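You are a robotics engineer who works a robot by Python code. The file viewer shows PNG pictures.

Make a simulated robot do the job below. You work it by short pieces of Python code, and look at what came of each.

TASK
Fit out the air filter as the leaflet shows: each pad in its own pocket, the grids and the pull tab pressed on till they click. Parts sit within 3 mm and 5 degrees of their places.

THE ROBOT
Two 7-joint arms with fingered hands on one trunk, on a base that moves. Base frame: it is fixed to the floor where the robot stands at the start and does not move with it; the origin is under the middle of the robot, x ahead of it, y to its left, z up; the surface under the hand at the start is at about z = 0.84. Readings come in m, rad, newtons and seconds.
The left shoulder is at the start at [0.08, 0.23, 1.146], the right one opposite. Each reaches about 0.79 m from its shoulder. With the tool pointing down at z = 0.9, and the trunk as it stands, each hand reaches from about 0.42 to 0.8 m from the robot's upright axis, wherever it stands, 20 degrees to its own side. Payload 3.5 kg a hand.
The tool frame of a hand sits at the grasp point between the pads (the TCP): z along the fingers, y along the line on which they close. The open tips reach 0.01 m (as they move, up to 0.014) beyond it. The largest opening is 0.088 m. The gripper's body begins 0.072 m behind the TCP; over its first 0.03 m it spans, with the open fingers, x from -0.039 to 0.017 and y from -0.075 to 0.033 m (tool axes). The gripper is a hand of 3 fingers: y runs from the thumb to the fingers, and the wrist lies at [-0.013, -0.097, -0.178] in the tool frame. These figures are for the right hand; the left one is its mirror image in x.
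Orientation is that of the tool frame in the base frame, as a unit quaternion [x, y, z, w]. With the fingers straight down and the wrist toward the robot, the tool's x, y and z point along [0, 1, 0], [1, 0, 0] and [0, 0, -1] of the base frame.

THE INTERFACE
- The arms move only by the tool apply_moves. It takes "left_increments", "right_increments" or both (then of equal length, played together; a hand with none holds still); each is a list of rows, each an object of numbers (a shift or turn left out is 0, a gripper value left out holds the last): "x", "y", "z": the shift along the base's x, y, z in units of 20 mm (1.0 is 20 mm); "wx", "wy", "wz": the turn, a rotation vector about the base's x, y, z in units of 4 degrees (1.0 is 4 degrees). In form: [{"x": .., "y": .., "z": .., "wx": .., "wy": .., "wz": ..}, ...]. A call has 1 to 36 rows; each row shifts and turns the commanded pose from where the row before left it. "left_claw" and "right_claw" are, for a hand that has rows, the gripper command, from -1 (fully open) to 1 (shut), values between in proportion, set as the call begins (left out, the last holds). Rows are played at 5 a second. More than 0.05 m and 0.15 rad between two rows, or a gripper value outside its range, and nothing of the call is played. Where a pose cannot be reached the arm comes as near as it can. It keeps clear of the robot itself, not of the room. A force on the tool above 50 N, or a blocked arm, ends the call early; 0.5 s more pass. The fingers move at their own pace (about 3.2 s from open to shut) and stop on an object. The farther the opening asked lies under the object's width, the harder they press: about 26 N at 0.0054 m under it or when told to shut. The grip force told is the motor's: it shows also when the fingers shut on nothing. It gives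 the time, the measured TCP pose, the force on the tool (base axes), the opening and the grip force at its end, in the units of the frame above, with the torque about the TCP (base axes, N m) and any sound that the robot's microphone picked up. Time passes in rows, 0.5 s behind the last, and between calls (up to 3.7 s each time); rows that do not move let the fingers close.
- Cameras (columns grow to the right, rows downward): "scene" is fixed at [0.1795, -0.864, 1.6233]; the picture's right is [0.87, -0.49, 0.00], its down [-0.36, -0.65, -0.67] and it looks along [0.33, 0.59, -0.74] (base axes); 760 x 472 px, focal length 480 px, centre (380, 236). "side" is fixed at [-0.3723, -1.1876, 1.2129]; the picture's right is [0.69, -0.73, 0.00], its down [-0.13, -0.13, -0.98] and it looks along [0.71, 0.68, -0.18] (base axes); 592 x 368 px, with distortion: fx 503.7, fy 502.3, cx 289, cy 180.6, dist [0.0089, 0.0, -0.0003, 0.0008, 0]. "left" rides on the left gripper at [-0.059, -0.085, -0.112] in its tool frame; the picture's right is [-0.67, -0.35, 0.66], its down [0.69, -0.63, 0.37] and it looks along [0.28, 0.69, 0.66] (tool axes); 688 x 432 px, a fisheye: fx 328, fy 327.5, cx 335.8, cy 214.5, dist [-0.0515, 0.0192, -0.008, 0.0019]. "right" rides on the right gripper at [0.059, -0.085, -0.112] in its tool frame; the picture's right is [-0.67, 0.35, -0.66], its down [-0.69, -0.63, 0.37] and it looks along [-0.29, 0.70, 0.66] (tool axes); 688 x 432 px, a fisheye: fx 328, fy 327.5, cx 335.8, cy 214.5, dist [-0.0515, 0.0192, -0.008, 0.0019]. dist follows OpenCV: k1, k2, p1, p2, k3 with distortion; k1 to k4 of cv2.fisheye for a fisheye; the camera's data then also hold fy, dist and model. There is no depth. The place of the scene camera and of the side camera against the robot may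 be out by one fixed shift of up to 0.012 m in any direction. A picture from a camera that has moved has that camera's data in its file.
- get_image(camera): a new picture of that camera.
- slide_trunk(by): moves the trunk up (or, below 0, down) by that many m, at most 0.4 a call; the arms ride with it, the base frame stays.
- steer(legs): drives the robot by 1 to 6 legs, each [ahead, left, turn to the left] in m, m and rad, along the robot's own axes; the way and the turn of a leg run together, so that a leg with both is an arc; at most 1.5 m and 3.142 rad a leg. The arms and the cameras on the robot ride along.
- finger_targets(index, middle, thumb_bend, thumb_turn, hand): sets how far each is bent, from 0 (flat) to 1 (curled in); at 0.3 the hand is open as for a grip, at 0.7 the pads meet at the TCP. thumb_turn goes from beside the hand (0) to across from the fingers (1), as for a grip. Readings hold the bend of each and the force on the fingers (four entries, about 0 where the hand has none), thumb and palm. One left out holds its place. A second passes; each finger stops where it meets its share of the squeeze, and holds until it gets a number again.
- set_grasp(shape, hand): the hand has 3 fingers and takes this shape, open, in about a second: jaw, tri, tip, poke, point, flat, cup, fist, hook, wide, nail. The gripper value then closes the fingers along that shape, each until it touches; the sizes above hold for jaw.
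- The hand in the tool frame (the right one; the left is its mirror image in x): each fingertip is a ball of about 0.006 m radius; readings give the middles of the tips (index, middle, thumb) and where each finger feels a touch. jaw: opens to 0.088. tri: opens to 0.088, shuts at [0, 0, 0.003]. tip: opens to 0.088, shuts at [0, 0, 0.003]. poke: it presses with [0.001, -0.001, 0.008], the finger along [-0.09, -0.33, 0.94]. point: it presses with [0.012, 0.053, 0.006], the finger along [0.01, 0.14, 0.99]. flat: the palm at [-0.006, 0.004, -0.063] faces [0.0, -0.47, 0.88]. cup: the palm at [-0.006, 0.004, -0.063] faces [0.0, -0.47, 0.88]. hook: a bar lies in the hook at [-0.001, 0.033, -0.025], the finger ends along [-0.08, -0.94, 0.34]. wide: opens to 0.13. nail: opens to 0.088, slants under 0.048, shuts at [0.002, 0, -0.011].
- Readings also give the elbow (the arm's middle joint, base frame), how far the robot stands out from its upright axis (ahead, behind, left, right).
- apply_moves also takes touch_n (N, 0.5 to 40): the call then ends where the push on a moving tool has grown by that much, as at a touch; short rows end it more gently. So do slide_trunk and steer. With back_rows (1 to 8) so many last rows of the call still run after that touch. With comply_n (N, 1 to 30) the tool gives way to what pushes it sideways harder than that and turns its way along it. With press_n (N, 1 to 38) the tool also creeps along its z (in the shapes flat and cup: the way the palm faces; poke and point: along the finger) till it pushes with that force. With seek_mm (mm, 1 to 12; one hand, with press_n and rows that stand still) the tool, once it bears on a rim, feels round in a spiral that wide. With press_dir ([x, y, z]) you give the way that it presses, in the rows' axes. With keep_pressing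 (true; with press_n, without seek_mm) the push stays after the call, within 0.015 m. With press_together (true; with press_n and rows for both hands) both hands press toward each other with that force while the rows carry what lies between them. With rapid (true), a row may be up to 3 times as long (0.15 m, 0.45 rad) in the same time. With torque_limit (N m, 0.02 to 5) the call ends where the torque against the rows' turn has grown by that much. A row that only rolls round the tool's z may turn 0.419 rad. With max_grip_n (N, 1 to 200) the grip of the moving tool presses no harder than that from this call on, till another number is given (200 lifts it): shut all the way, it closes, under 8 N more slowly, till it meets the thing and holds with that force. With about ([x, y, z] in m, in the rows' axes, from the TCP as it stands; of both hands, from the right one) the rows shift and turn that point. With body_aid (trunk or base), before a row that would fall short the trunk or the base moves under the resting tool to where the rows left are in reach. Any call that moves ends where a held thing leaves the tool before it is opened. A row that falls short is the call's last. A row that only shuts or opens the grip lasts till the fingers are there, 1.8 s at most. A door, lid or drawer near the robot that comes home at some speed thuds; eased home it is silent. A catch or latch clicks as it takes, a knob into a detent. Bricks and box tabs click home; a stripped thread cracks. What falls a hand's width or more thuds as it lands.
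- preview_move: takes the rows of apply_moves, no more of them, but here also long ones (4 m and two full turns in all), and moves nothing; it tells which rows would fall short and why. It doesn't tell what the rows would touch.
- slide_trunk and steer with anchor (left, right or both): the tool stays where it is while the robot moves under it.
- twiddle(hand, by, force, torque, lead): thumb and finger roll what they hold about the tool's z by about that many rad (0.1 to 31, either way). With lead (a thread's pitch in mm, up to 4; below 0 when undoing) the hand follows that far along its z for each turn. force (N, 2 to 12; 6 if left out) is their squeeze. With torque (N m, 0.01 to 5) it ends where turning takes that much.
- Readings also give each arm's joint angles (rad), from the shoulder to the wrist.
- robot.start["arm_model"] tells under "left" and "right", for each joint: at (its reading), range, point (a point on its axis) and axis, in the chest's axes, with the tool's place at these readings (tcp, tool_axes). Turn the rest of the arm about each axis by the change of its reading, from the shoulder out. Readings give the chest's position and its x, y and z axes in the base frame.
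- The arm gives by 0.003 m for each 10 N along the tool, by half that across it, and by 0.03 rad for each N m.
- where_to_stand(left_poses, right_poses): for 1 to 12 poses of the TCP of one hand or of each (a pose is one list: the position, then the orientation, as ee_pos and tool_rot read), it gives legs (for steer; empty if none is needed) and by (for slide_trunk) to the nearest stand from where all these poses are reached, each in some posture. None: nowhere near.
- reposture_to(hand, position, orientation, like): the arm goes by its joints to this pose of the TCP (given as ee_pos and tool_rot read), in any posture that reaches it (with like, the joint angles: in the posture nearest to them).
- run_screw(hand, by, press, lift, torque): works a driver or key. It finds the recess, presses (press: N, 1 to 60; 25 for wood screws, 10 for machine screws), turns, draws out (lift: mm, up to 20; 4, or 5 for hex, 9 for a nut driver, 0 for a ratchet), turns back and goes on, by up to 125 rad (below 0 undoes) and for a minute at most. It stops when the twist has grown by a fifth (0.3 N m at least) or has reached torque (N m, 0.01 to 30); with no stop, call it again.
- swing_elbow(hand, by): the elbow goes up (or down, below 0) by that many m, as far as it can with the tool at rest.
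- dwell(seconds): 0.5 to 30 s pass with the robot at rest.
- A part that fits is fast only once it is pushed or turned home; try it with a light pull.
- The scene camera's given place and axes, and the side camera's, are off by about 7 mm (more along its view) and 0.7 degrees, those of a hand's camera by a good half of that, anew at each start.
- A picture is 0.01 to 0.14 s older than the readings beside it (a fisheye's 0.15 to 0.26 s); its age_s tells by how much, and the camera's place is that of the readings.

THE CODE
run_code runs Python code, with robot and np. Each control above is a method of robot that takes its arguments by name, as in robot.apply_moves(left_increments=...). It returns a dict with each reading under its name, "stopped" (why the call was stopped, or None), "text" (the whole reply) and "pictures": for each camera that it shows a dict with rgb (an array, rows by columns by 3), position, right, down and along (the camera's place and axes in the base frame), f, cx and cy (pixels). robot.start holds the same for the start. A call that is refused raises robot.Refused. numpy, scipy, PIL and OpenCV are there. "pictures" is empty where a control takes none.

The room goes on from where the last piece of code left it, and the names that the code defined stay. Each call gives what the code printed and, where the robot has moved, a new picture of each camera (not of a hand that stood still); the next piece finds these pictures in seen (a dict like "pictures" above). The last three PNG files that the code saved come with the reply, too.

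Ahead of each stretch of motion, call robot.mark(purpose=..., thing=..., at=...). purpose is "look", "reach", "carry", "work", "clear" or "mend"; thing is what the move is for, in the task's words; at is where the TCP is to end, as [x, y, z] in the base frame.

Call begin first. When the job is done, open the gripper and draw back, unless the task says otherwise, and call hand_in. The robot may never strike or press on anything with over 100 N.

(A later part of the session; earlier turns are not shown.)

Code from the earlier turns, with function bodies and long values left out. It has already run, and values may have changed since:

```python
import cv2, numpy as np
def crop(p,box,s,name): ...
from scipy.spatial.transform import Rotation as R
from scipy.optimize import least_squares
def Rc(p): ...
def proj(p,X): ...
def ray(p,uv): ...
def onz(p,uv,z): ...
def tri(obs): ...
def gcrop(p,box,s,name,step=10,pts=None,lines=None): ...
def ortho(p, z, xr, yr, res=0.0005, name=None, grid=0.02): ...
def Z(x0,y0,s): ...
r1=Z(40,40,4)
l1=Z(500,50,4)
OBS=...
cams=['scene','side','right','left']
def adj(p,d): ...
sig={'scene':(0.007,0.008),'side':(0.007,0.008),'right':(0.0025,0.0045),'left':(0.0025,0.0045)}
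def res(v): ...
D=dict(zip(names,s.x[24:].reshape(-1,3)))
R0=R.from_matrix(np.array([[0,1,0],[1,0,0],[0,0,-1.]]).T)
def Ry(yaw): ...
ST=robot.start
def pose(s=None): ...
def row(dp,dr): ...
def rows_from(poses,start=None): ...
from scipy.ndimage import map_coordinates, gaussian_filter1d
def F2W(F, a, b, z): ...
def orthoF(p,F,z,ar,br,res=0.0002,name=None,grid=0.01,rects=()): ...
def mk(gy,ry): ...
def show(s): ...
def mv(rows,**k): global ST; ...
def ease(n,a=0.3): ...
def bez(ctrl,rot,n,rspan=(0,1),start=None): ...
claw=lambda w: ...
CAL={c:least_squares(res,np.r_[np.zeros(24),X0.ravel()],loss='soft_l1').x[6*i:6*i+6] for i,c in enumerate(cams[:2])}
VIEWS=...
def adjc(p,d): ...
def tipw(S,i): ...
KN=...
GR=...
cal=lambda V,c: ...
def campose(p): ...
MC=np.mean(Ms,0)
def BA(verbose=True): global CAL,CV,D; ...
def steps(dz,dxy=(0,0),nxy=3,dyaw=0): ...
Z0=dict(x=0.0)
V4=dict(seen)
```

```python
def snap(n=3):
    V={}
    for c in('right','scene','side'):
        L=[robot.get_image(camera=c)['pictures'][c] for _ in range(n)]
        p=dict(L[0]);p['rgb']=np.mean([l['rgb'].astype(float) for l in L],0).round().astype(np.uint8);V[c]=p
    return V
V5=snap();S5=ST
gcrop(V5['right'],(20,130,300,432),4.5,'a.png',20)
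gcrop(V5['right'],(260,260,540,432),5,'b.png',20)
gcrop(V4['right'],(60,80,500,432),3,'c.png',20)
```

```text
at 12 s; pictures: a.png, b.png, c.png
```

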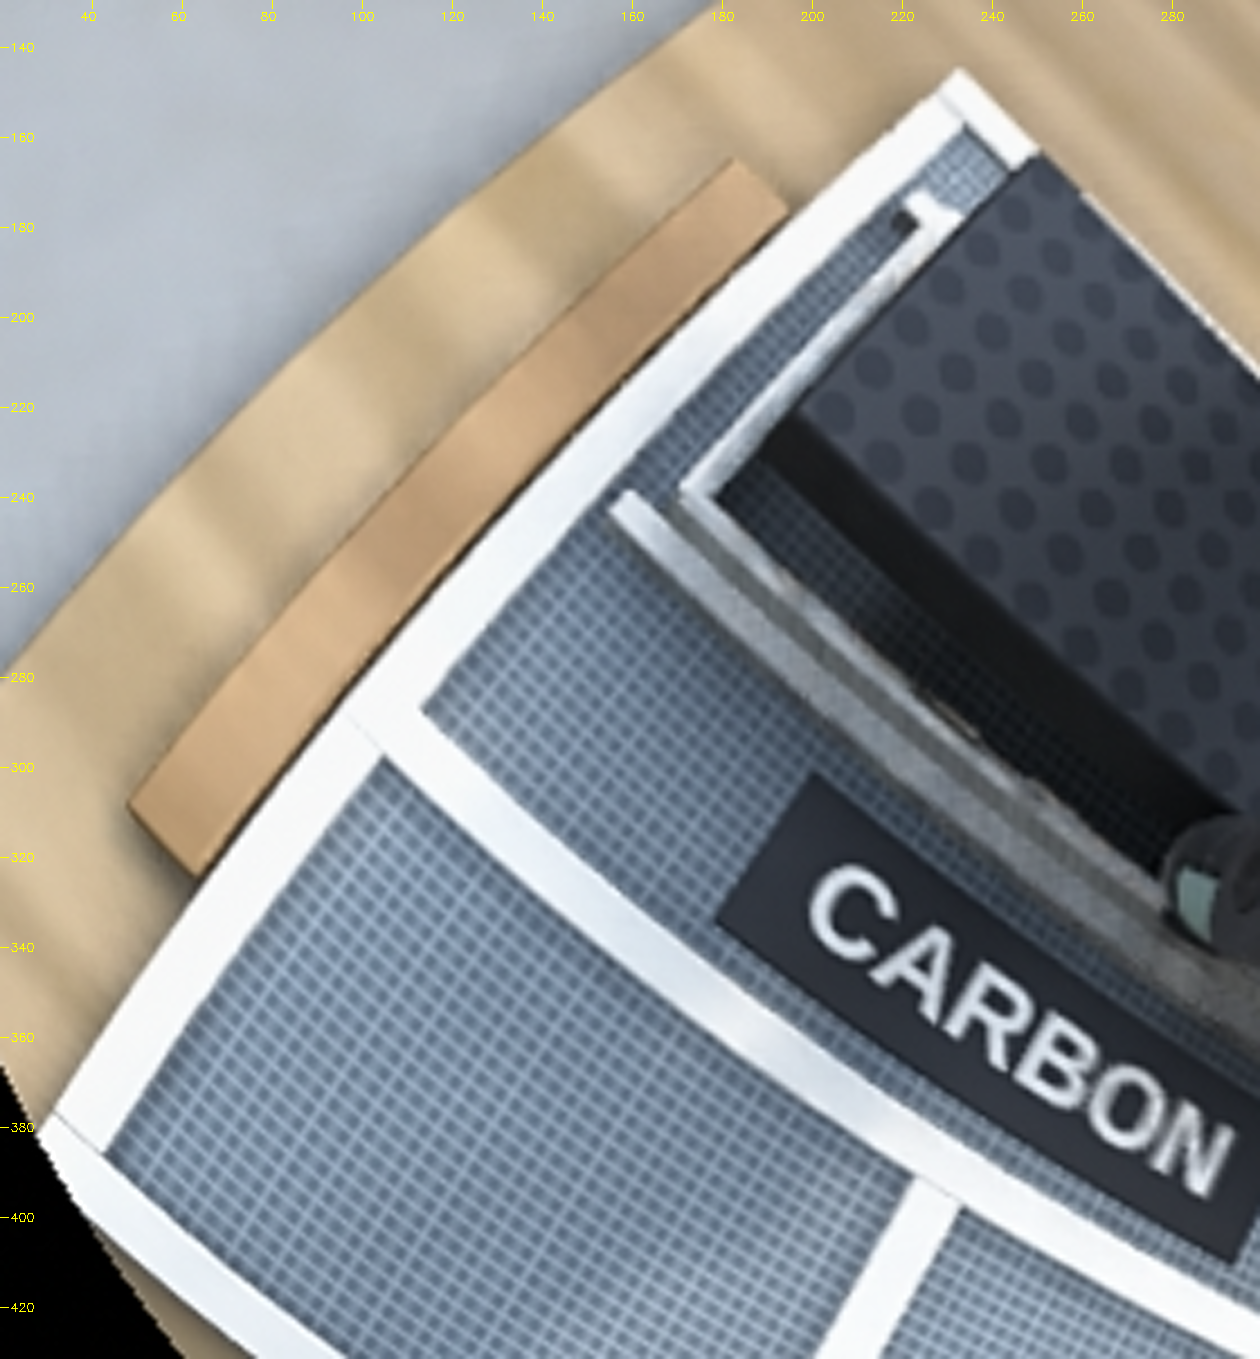

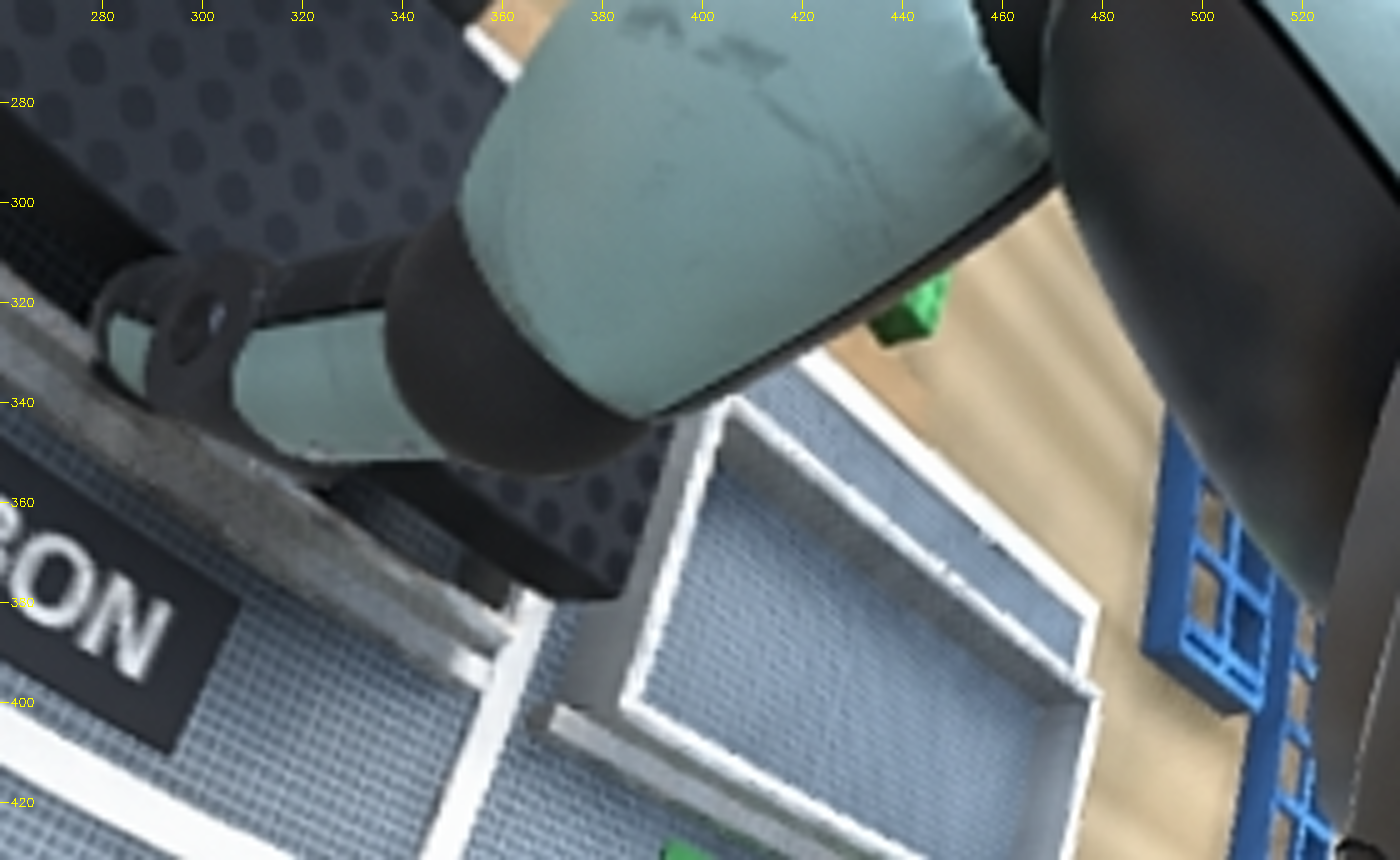

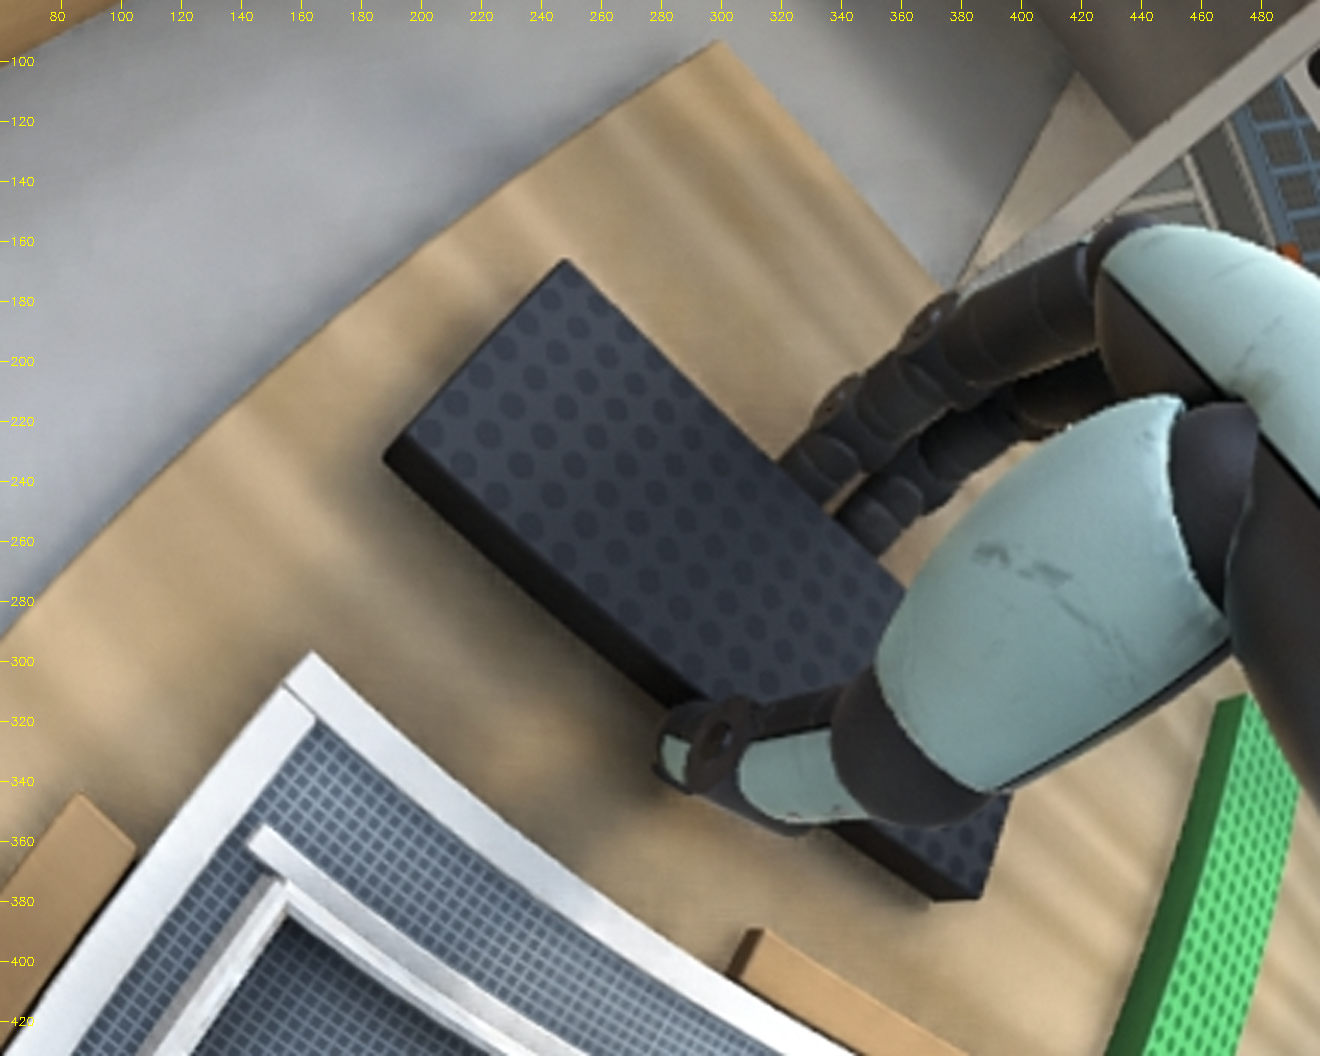

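```python
VIEWS['r4']=('right',V4['right']);VIEWS['r5']=('right',V5['right'])
a5=Z(20,130,4.5);b5=Z(260,260,5);c4=Z(60,80,3);a2=Z(100,90,3.5)
def add(n,**k): OBS.setdefault(n,{}).update(k)
add('FL',r5=a5(959,66),r4=c4(312,650));add('FLi',r5=a5(966,127),r4=c4(316,720),r2=a2(185,816),r1=Z(40,140,3)(171,804))
add('FR',r5=b5(1099,607));add('B_FL',r4=c4(721,41));add('g2',r4=c4(1247,694))
add('J1',r5=a5(735,157),r4=c4(81,793));add('J2',r5=a5(789,209),r4=c4(136,846));add('J3',r4=c4(763,929),r2=a2(646,1039))
add('LFLo',r5=a5(919,191),r4=c4(264,823),r2=a2(132,916));add('LFLi',r5=a5(901,206),r4=c4(246,844),r2=a2(112,937))
add('PFLo',r4=c4(287,878),r2=a2(148,973));add('PFLi',r4=c4(288,913),r2=a2(152,1006))
add('g4',r5=b5(933,336))
add('NLi',r5=a5(105,1153),right=r1(100,279),left=l1(551,1043))
add('G1a',r5=b5(1179,643));add('G1b',r5=b5(1257,712))
add('Lb1',r5=a5(813,770),right=r1(349,270),left=l1(526,768));add('Lb2',r5=a5(715,920),right=r1(299,290),left=l1(550,815));add('Lb3',r5=a5(1235,1266),right=r1(393,465),left=l1(686,700));add('Lb4',r5=b5(241,602),right=r1(446,439),left=l1(663,654))
BA()
```

```text
[[-0.006   0.002   0.0009  0.0038  0.0005 -0.0064]
 [-0.0013 -0.0033 -0.0026 -0.0012 -0.0068  0.0035]
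 [ 0.0027 -0.0024  0.0018  0.0034  0.0043  0.0054]
 [-0.0019 -0.0029 -0.0002  0.0013  0.0017 -0.0084]
 [-0.0001 -0.0003  0.0001  0.0003  0.     -0.0019]
 [-0.0003 -0.0002 -0.0022  0.0006  0.0008  0.0007]
 [ 0.0005  0.0002  0.0026  0.0004 -0.0018 -0.0019]
 [ 0.0006  0.0004  0.0004  0.     -0.0004  0.0006]
 [-0.0004 -0.0003 -0.0005 -0.0012  0.0006  0.002 ]]
FL [ 0.5355 -0.2171  0.8606] {'right': [0.7, 0.1], 'left': [0.1, 0.2], 'scene': [0.3, -0.3], 'side': [-0.5, 0.3], 'r1': [0.0, -0.1], 'r2': [-0.0, -0.0], 'r5': [0.2, 0.3], 'r4': [-0.2, -0.0]}
NL [ 0.3705 -0.1802  0.8606] {'right': [-0.0, 0.3], 'left': [-0.3, 0.0], 'side': [0.1, -0.4]}
NR [ 0.3051 -0.4708  0.8605] {'right': [-0.2, 0.0], 'scene': [0.1, 0.2], 'side': [0.2, -0.4]}
FR [ 0.469  -0.5077  0.8605] {'right': [-0.1, 0.3], 'scene': [-0.2, 0.4], 'side': [-0.4, -0.1], 'r5': [0.2, -0.5]}
C [ 0.3956 -0.3381  0.8605] {'right': [0.2, -0.1], 'scene': [-0.3, 0.2]}
TL [ 0.4114 -0.2655  0.8605] {'right': [-0.0, -0.2], 'left': [0.3, -0.0]}
TR [ 0.3785 -0.4112  0.8605] {'right': [0.2, -0.2], 'scene': [-0.4, 0.3]}
FM [ 0.4985 -0.3624  0.8606] {'right': [0.6, 0.1], 'left': [-0.0, 0.6], 'scene': [-0.1, -0.2]}
g1 [ 0.5171 -0.3894  0.8648] {'right': [-0.7, 0.1], 'left': [-0.0, -0.8], 'scene': [0.0, -0.1], 'side': [0.1, 0.0]}
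g2 [ 0.6292 -0.4281  0.8648] {'right': [-0.5, -0.1], 'left': [-0.3, -0.2], 'scene': [-0.2, 0.1], 'r1': [0.1, 0.1], 'side': [0.3, 0.2], 'r2': [-0.0, 0.1], 'r4': [0.1, -0.1]}
g3 [ 0.6165 -0.4666  0.8648] {'right': [0.4, 0.1], 'left': [0.1, 0.1], 'scene': [0.3, -0.7], 'side': [0.1, -0.2], 'r1': [-0.5, -0.4], 'r2': [0.0, 0.7]}
g4 [ 0.5034 -0.4283  0.8648] {'right': [-0.4, 0.1], 'left': [1.0, -0.4], 'scene': [0.6, -0.1], 'side': [-0.7, 0.1], 'r5': [-0.0, -0.3]}
b1 [ 0.6238 -0.2196  0.8648] {'right': [-0.2, -0.0], 'left': [-0.2, -0.3], 'scene': [-0.2, 0.3], 'side': [-0.1, -0.0]}
b2 [ 0.6634 -0.2253  0.8648] {'right': [-0.1, 0.2], 'left': [-0.3, -0.1], 'scene': [-0.2, 0.2]}
b3 [ 0.6471 -0.3412  0.8647] {'right': [0.3, 0.0], 'left': [0.0, 0.0], 'scene': [-0.1, -0.0], 'side': [-0.3, -0.3]}
b4 [ 0.607  -0.3354  0.8647] {'right': [0.4, -0.5], 'left': [0.8, 0.3], 'scene': [0.2, -0.3]}
B_FL [ 0.6961 -0.223   0.8538] {'right': [0.1, 0.4], 'left': [-0.1, 0.8], 'scene': [0.1, 0.0], 'r1': [-0.0, 0.3], 'side': [-0.0, 0.2], 'r2': [0.5, -0.4], 'r4': [-0.2, -0.1]}
B_NL [ 0.3486 -0.1456  0.8537] {'left': [0.0, 0.1], 'side': [0.2, -0.1]}
B_FR [ 0.5781 -0.7466  0.8537] {'scene': [-0.2, -0.0], 'side': [0.3, -0.2]}
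G1a [ 0.464  -0.5416  0.8647] {'right': [0.2, -0.2], 'scene': [0.1, -0.0], 'side': [-0.1, -0.3], 'r5': [0.0, 0.3]}
G1b [ 0.4533 -0.5962  0.8648] {'right': [-0.1, 0.4], 'scene': [-0.1, -0.2], 'r5': [0.1, -0.3]}
G1c [ 0.5867 -0.6207  0.8649] {'right': [-0.3, 0.1], 'scene': [0.2, 0.1], 'side': [-0.0, -0.2]}
G1m [ 0.5239 -0.5816  0.8648] {'right': [0.1, -0.1], 'scene': [-0.1, 0.0]}
G2a [ 0.408  -0.6054  0.8649] {'scene': [0.0, -0.1], 'side': [0.0, 0.2]}
G2b [ 0.3946 -0.6605  0.8649] {'scene': [0.0, -0.1], 'side': [0.0, 0.5]}
G2c [ 0.5254 -0.6915  0.8648] {'scene': [-0.1, -0.1], 'side': [0.1, 0.2]}
n1 [ 0.5682 -0.2145  0.8648] {'r1': [0.1, 0.0], 'scene': [-0.2, 0.0], 'side': [-0.2, 0.4], 'r2': [-0.0, -0.1]}
n2 [ 0.6079 -0.2206  0.8648] {'r1': [-0.3, 0.2], 'scene': [0.3, 0.3], 'side': [0.4, 0.0], 'r2': [0.1, -0.3]}
n3 [ 0.5897 -0.3373  0.8649] {'r1': [-0.2, 0.0], 'scene': [0.3, 0.5], 'side': [0.2, -0.2]}
n4 [ 0.5493 -0.3307  0.8648] {'scene': [0.0, -0.0], 'side': [0.1, 0.1], 'r2': [-0.0, 0.0]}
PFL [ 0.507  -0.2246  0.8686] {'r2': [0.2, -0.2], 'left': [0.3, 0.4], 'scene': [-0.5, -0.0], 'right': [-0.3, -0.2]}
FLi [ 0.5283 -0.2216  0.86  ] {'r5': [-0.6, -0.4], 'r4': [0.4, 0.2], 'r2': [-0.3, -0.1], 'r1': [0.3, 0.0]}
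J1 [ 0.5047 -0.1999  0.8594] {'r5': [0.7, 0.4], 'r4': [-0.4, -0.2]}
J2 [ 0.5029 -0.2083  0.8595] {'r5': [-0.0, -0.0], 'r4': [0.0, 0.0]}
J3 [ 0.5288 -0.2893  0.8628] {'r4': [-0.0, 0.0], 'r2': [0.0, -0.0]}
LFLo [ 0.5136 -0.2206  0.8624] {'r5': [-0.1, -0.0], 'r4': [0.3, -0.2], 'r2': [-0.3, 0.3]}
LFLi [ 0.5102 -0.2195  0.8625] {'r5': [-0.2, -0.1], 'r4': [0.0, -0.1], 'r2': [0.1, 0.2]}
PFLo [ 0.5085 -0.2235  0.8731] {'r4': [-0.1, 0.3], 'r2': [0.2, -0.4]}
PFLi [ 0.5052 -0.2261  0.8674] {'r4': [0.0, -0.1], 'r2': [-0.1, 0.1]}
NLi [ 0.3761 -0.1868  0.858 ] {'r5': [0.1, 0.0], 'right': [-0.9, -0.1], 'left': [-0.3, -0.6]}
Lb1 [ 0.446  -0.2382  0.86  ] {'r5': [-0.1, 0.3], 'right': [0.4, -0.3], 'left': [-0.7, -0.1]}
Lb2 [ 0.4273 -0.2343  0.8596] {'r5': [0.0, -0.1], 'right': [0.2, 0.0], 'left': [0.3, 0.3]}
Lb3 [ 0.4116 -0.3017  0.8596] {'r5': [-0.2, -0.0], 'right': [0.1, -0.1], 'left': [0.6, -0.3]}
Lb4 [ 0.4303 -0.3057  0.8598] {'r5': [0.0, 0.2], 'right': [-0.2, 0.0], 'left': [-0.9, -0.3]}
scene [ 0.5 -0.6]
scene [0.  0.2]
scene [ 0.3 -0.8]
side [-0.1 -0. ]
side [-0.8  0.3]
side [0.3 0.4]
scene [-0.2  0.9]
r1 [ 0.3 -0.5]
r1 [ 1.1 -3.5]
right [1.7 1.5]
right [-1.4  0.4]
at 12 s; pictures: none, as the robot has not moved
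```

```python
TH=dict(x=0.4200,y=-0.3439,yaw=-12.7,zt=0.8605,A=0.0843,B=0.149,w=0.006,am=-0.0251,wr=0.005,br=0.0745,ac=0.0353,bc=0.074,Ao=0.0245,Bo=0.063,t=0.0025,zp=0.869,Al=0.028,Bl=0.067,zl=0.8628,sa=-0.0665,sA=0.009,sB=0.0225,st=0.0025,zs=0.868)
def frame_segs(T):
    g=type('g',(),T);S=[]
    def ha(a,b0,b1,z,s,n): S.append(((a,b0,z),(a,b1,z),(s,0),n))
    def hb(b,a0,a1,z,s,n): S.append(((a0,b,z),(a1,b,z),(0,s),n))
    e=0.0015
    for s in(1,-1):
        ha(s*g.A,-g.B+e,g.B-e,g.zt,-s,'rim');hb(s*g.B,-g.A+e,g.A-e,g.zt,-s,'rim')
        hb(s*(g.B-g.w),-g.A+g.w+e,g.am-.004,g.zt,s,'rimi');hb(s*(g.B-g.w),g.am+.004,g.A-g.w-e,g.zt,s,'rimi')
        ha(g.A-g.w,s*.004,s*(g.B-g.w-e),g.zt,1,'rimi')
        ha(g.am+g.wr/2,s*.004,s*(g.B-g.w-e),g.zt,-1,'rib')
        for b0,b1 in((.004,g.br-.004),(g.br+.004,g.B-g.w-e)):
            ha(g.am-g.wr/2,s*b0,s*b1,g.zt,1,'rib');ha(-g.A+g.w,s*max(b0,.035),s*b1,g.zt,-1,'rimi')
        for k in(1,-1):
            hb(s*g.br+k*g.wr/2,-g.A+g.w+e,g.am-.004,g.zt,-k,'rib')
            ha(g.ac+k*g.Ao,s*g.bc-g.Bo+e,s*g.bc+g.Bo-e,g.zp,-k,'po%d%d'%(s,k));ha(g.ac+k*(g.Ao-g.t),s*g.bc-g.Bo+.004,s*g.bc+g.Bo-.004,g.zp,k,'pi%d'%s)
            hb(s*g.bc+k*g.Bo,g.ac-g.Ao+e,g.ac+g.Ao-e,g.zp,-k,'pe%d'%s);hb(s*g.bc+k*(g.Bo-g.t),g.ac-g.Ao+.004,g.ac+g.Ao-.004,g.zp,k,'pi%d'%s)
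        ha(g.ac-g.Al,s*g.bc-g.Bl+e,s*g.bc+g.Bl-e,g.zl,1,'led%d'%s)
        hb(s*g.wr/2,g.am+.004,0.002,g.zt,-s,'rib');hb(s*g.wr/2,-.048,g.am-.004,g.zt,-s,'rib')
        ha(g.sa+s*g.sA,-g.sB+e,g.sB-e,g.zs,-s,'so');ha(g.sa+s*(g.sA-g.st),-g.sB+.004,g.sB-.004,g.zs,s,'so')
        hb(s*g.sB,g.sa-g.sA+e,g.sa+g.sA-e,g.zs,-s,'so');hb(s*(g.sB-g.st),g.sa-g.sA+.004,g.sa+g.sA-.004,g.zs,s,'so')
    Q=R.from_euler('z',g.yaw,degrees=True).as_matrix();o=np.array([g.x,g.y,0])
    A=np.array([s[0] for s in S])@Q.T+o;B=np.array([s[1] for s in S])@Q.T+o;N=np.array([(*s[2],0) for s in S])@Q.T
    return A,B,N,[s[3] for s in S]
HAND=[(268,345),(275,312),(335,300),(352,285),(315,240),(322,212),(372,170),(430,148),(490,152),(590,205),(620,178),(688,175),(688,432),(520,432),(520,385),(490,345),(470,305),(385,352),(365,360),(320,370),(285,362)]
def handmask(extra=()):
    m=np.ones((432,688),np.uint8);cv2.fillPoly(m,[np.array(HAND,np.int32)],0)
    for e in extra: cv2.fillPoly(m,[np.array(e,np.int32)],0)
    yy,xx=np.mgrid[:432,:688];m[np.hypot(xx-337,yy-214)>343]=0
    m[:3]=0;m[-3:]=0
    return cv2.erode(m,np.ones((5,5),np.uint8))
def find_edges(cam,segs,ch,mask=None,rng=3,sp=5,thr=6,skip=()):
    A,B,N,nm=segs;out=[];H,W=ch.shape
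    o=np.arange(-rng-1,rng+1.01,0.25)
    for i in range(len(A)):
        if any(nm[i].startswith(k) for k in skip):continue
        e=proj(cam,[A[i],B[i]]);n=max(2,int(np.linalg.norm(e[0]-e[1])/sp));n=min(n,80)
        for t in (np.arange(n)+.5)/n:
            X=A[i]+t*(B[i]-A[i]);d=(B[i]-A[i])/np.linalg.norm(B[i]-A[i])
            u=proj(cam,[X,X+d*1e-3,X+N[i]*1e-3])
            if not(3<u[0,0]<W-4 and 3<u[0,1]<H-4):continue
            if mask is not None and not mask[int(u[0,1]),int(u[0,0])]:continue
            tg=u[1]-u[0];tg/=np.linalg.norm(tg);nr=np.array([-tg[1],tg[0]])
            if nr@(u[2]-u[0])<0:nr=-nr
            G=u[0]+o[:,None,None]*nr+np.arange(-2,2.1,1)[None,:,None]*tg
            pr=map_coordinates(ch,[G[...,1],G[...,0]],order=1,mode='nearest').mean(1)
            gr=gaussian_filter1d(pr,2.5,order=1)*4
            k=4+np.argmax(gr[4:-4])
            if gr[k]<thr or gr[k]<gr[k-1] or gr[k]<gr[k+1]:continue
            dd=0.5*(gr[k-1]-gr[k+1])/(gr[k-1]-2*gr[k]+gr[k+1]-1e-9)
            out.append((i,t,*(u[0]+(o[k]+dd*.25)*nr),*nr))
    return np.array(out).reshape(-1,6)
def eres(cam,segs,E):
    i=E[:,0].astype(int);X=segs[0][i]+E[:,1:2]*(segs[1][i]-segs[0][i])
    return ((proj(cam,X)-E[:,2:4])*E[:,4:6]).sum(1)
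def seglines(cam,segs): return [proj(cam,a+np.linspace(0,1,14)[:,None]*(b-a)) for a,b in zip(segs[0],segs[1])]
white=lambda p:p['rgb'].min(2).astype(float)
PADM=[(185,232),(248,162),(400,320),(400,345),(388,384),(368,384),(280,320)]
MASK={'r5':handmask([PADM]),'r4':handmask([PADM]),'r2':handmask(),'r1':handmask(),'right':handmask(),'scene':None,'left':None}
m=np.ones((472,760),np.uint8);cv2.fillPoly(m,[np.array([(290,220),(340,228),(372,255),(372,278),(345,275),(338,262),(300,280)],np.int32)],0);MASK['scene']=m
yy,xx=np.mgrid[:432,:688];MASK['left']=(np.hypot(xx-337,yy-214)<343).astype(np.uint8)
def BA2(its=2,rngs=(3,2)):
    global CAL,D,CV,TH,XV
    names=list(OBS);rv=[k for k in VIEWS if VIEWS[k][0]=='right'];N=24+6*len(rv);tk=list(TH);ev=list(MASK)
    idx={v:[(i,OBS[n][v]) for i,n in enumerate(names) if v in OBS[n]] for v in VIEWS}
    T0=np.array([TH[k] for k in tk]);sT=np.array([1 if k=='yaw' else .005 if k in('x','y','zt','zp','zl','zs') else .002 for k in tk])
    for n in names:
        if n not in D: D[n]=tri([(VIEWS[c][1],np.array(uv)) for c,uv in OBS[n].items()])[0]
    v=np.r_[np.concatenate([CAL[c] for c in cams]),np.concatenate([XV.get(k,np.zeros(6)) for k in rv]),T0,np.zeros(len(ev)),np.array([D[n] for n in names]).ravel()];M=N+len(tk);K=M+len(ev)
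    def cs(v):
        C={k:adjc(p,v[6*cams.index(c):6*cams.index(c)+6]) for k,(c,p) in VIEWS.items()}
        for j,k in enumerate(rv): C[k]=adj(C[k],v[24+6*j:30+6*j])
        return C
    for it in range(its):
        sg=frame_segs(TH)
        EE={k:find_edges(CV[k],sg,white(CV[k]),MASK[k],rngs[it] if k[0]=='r' and k!='right' else 1.5,skip=(('po11','po-11') if k not in('r2','r4') else ())+(('p','led','so') if k in('scene',) else ())) for k in ev}
        def res(v):
            C=cs(v);X=v[K:].reshape(-1,3);r=[];sg=frame_segs(dict(zip(tk,v[N:M])))
            for k,l in idx.items():
                if l: r.append(((proj(C[k],X[[i for i,_ in l]])-np.array([u for _,u in l]))/0.5).ravel())
            for k,w,uv,s_ in KN: r.append((proj(C[k],w)[0]-uv)/s_)
            for i,c in enumerate(cams): r+=[v[6*i:6*i+3]/sig[c][0],v[6*i+3:6*i+6]/sig[c][1]]
            r.append((v[24:N].reshape(-1,6)/np.array([.001]*3+[.0018]*3)).ravel())
            DD=dict(zip(names,X))
            for grp in GR:
                z=np.array([DD[g][2] for g in grp]);r.append((z-z.mean())/0.0003)
            r.append((v[N:M]-T0)/sT);r.append(v[M:K]/0.3)
            for j,k in enumerate(ev):
                if len(EE[k]): r.append((eres(C[k],sg,EE[k])-v[M+j])/0.5)
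            return np.concatenate(r)
        v=least_squares(res,v,loss='soft_l1',f_scale=1.5,x_scale='jac',max_nfev=15).x
        CAL={c:v[6*i:6*i+6] for i,c in enumerate(cams)};D=dict(zip(names,v[K:].reshape(-1,3)));CV=cs(v);TH=dict(zip(tk,v[N:M]));XV={k:v[24+6*j:30+6*j] for j,k in enumerate(rv)}
    print(v[:N].reshape(-1,6));print({k:round(float(x),5) for k,x in TH.items()});print(v[M:K])
    sg=frame_segs(TH);print({k:(len(EE[k]),round(float(np.median(np.abs(eres(CV[k],sg,EE[k])))),2)) for k in ev if len(EE[k])})
XV={}
import time;t0=time.time();BA2();print(time.time()-t0)
gcrop(CV['r5'],(20,130,500,432),3,'a.png',20,lines=seglines(CV['r5'],frame_segs(TH)))
gcrop(CV['right'],(50,60,300,340),4,'b.png',20,lines=seglines(CV['right'],frame_segs(TH)))
print({n:D[n] for n in('n1','n2','n3','n4','B_FL','g1','g2','g3','g4')})
```

```text
[[-0.0042  0.0032  0.001   0.0051 -0.0013 -0.0054]
 [-0.0008 -0.003  -0.0032 -0.0008 -0.0073  0.0039]
 [ 0.0026 -0.0025  0.0013  0.0019  0.0043  0.0072]
 [-0.0024 -0.0015 -0.0003  0.0042  0.003  -0.0087]
 [-0.0001 -0.0007 -0.0003  0.0005 -0.0006 -0.0001]
 [-0.0001 -0.0001 -0.0022 -0.      0.0005  0.0001]
 [ 0.0006  0.0005  0.0032  0.0003 -0.0014 -0.0028]
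 [ 0.0007  0.0007  0.0002 -0.0009 -0.0013 -0.0011]
 [-0.0005 -0.0006  0.0002  0.0004  0.0022  0.0062]]
{'x': 0.4202, 'y': -0.34352, 'yaw': -12.76236, 'zt': 0.86024, 'A': 0.08472, 'B': 0.14933, 'w': 0.00602, 'am': -0.02482, 'wr': 0.00591, 'br': 0.0746, 'ac': 0.03473, 'bc': 0.0737, 'Ao': 0.02499, 'Bo': 0.0638, 't': 0.00324, 'zp': 0.86979, 'Al': 0.02855, 'Bl': 0.06694, 'zl': 0.86295, 'sa': -0.06566, 'sA': 0.00951, 'sB': 0.02352, 'st': 0.00308, 'zs': 0.86651}
[-0.0834 -0.189  -0.1236  0.0717  0.0461  0.0399  0.1471]
{'r5': (460, 0.12), 'r4': (146, 0.19), 'r2': (154, 0.12), 'r1': (20, 0.13), 'right': (596, 0.1), 'scene': (161, 0.08), 'left': (237, 0.15)}
5.743522644042969
{'n1': array([ 0.5682, -0.2141,  0.865 ]), 'n2': array([ 0.6079, -0.2203,  0.865 ]), 'n3': array([ 0.5894, -0.3371,  0.8651]), 'n4': array([ 0.5489, -0.3307,  0.865 ]), 'B_FL': array([ 0.696 , -0.2229,  0.8541]), 'g1': array([ 0.5168, -0.3895,  0.865 ]), 'g2': array([ 0.6287, -0.4283,  0.8649]), 'g3': array([ 0.6159, -0.4668,  0.865 ]), 'g4': array([ 0.5033, -0.4282,  0.8649])}
at 12 s; pictures: a.png, b.png
```

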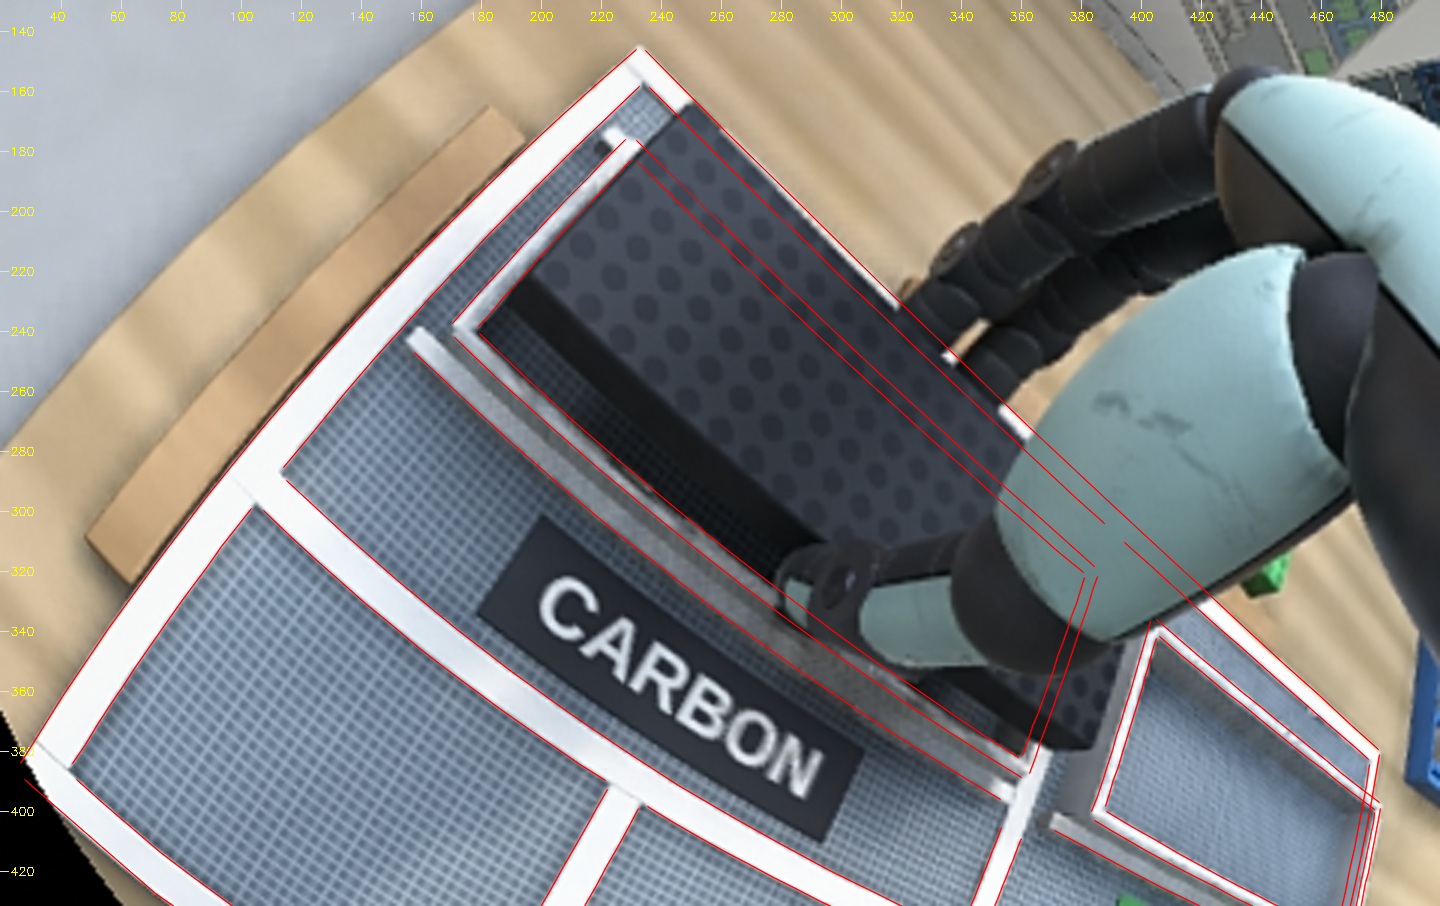

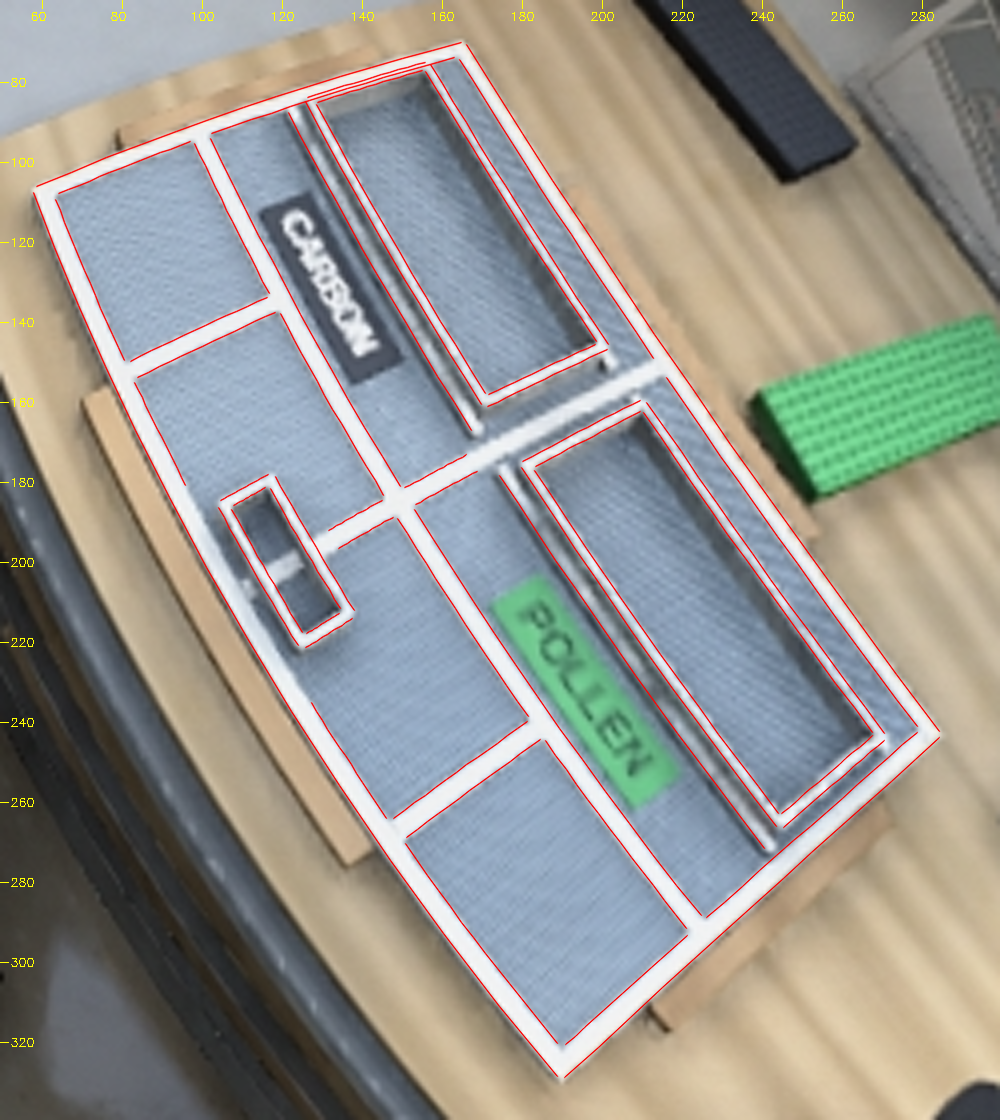

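```python
def box_segs(v,hA,hB,h,sides=True):
    # v: x,y,z(top),rx,ry,yaw(deg). N points outward (background brighter) for silhouettes
    S=[];e=0.002
    S.append(((hA,-hB+e,0),(hA,hB-e,0),(1,0,0),'far'))
    S.append(((-hA+e,hB,0),(hA-e,hB,0),(0,1,0),'left'))
    S.append(((-hA+e,-hB,0),(hA-e,-hB,0),(0,-1,0),'right'))
    S.append(((-hA,-hB+e,0),(-hA,hB-e,0),(1,0,0),'neartop'))
    S.append(((-hA,-hB+e,-h),(-hA,hB-e,-h),(-1,0,0),'nearbot'))
    S.append(((-hA,-hB,-.001),(-hA,-hB,-h+.001),(0,-1,0),'vr'))
    Q=(R.from_euler('z',v[5],degrees=True)*R.from_euler('xy',v[3:5],degrees=True)).as_matrix()
    return np.array([s[0] for s in S])@Q.T+v[:3],np.array([s[1] for s in S])@Q.T+v[:3],np.array([s[2] for s in S])@Q.T,[s[3] for s in S]
def fit_obj(views,fn,v0,sg,rngs=(6,3,2),thr=1.5,vi=None,pr=True):
    v0=np.array(v0,float);v=v0.copy() if vi is None else np.array(vi,float)
    for rg in rngs:
        EE=[find_edges(c,fn(v),ch,m,rg,sp=3,thr=thr,skip=sk) for c,ch,m,sk in views]
        def res(x):
            s=fn(x);return np.concatenate([eres(w[0],s,E)/0.5 for w,E in zip(views,EE) if len(E)]+[(x-v0)/sg])
        so=least_squares(res,v,loss='soft_l1',x_scale='jac');v=so.x
    if pr:print('fit',v,'sd',np.sqrt(np.diag(np.linalg.inv(so.jac.T@so.jac))),[(len(E),round(float(np.median(np.abs(eres(w[0],fn(v),E)))),2)) for w,E in zip(views,EE)])
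    return v
gray=lambda p:p['rgb'].astype(float).mean(2)
pad=lambda v:box_segs(v,0.0200,0.0589,0.010)
v4=fit_obj([(CV['r4'],gray(CV['r4']),handmask(),())],pad,[0.577,-0.2757,0.865,0,0,-9],np.array([.01,.01,.01,5,5,5]))
v5=fit_obj([(CV['r5'],gray(CV['r5']),handmask(),())],pad,[0.470,-0.279,0.890,0,0,-13],np.array([.01,.01,.01,5,5,5]))
def inF(X):
    Q=R.from_euler('z',TH['yaw'],degrees=True).as_matrix();return (np.array(X[:3])-[TH['x'],TH['y'],0])@Q
def truetool(c):
    # tool pose implied by a scene-registered hand camera
    d=CAL['right'];Mt=Rc(c).T@R.from_rotvec(d[3:]).as_matrix().T
    r=R.from_matrix(Mt@MC.T);return c['position']-Mt@d[:3]-r.apply([0.059,-0.085,-0.112]),r
for k,v in(('r4',v4),('r5',v5)):
    p,r=truetool(CV[k]);print(k,p,(r*R0.inv()).as_euler('xyz',degrees=True),'pad in tool',r.inv().apply(v[:3]-p))
print('offset in frame',inF(v5)-[TH['ac'],TH['bc'],0],v5[5]-TH['yaw'])
gcrop(CV['r5'],(150,140,420,400),4.5,'a.png',20,lines=seglines(CV['r5'],pad(v5)))
cs_=cal(V5,'scene');gcrop(cs_,(335,205,415,285),12,'b.png',10,lines=seglines(cs_,pad(v5)))
cs_=cal(V5,'side');gcrop(cs_,(225,190,305,250),14,'c.png',10,lines=seglines(cs_,pad(v5)))
```

```text
fit [ 0.5736 -0.2738  0.8682  2.2281  1.7977 -8.4039] sd [0.0001 0.0001 0.0002 0.2054 0.2237 0.1288] [(147, 0.18)]
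fit [  0.4673  -0.2771   0.8951   1.002    1.7818 -13.3414] sd [0.0001 0.0001 0.0002 0.23   0.2327 0.1448] [(140, 0.13)]
r4 [ 0.5772 -0.2754  0.8641] [-0.0573 -0.1091 -9.4466] pad in tool [ 0.0009 -0.0038 -0.0041]
r5 [ 0.471  -0.2791  0.8896] [  0.1929  -0.1371 -12.555 ] pad in tool [ 0.0012 -0.0041 -0.0055]
offset in frame [-0.0035  0.0015  0.8951] -0.5790670484220577
at 12 s; pictures: a.png, b.png, c.png
```

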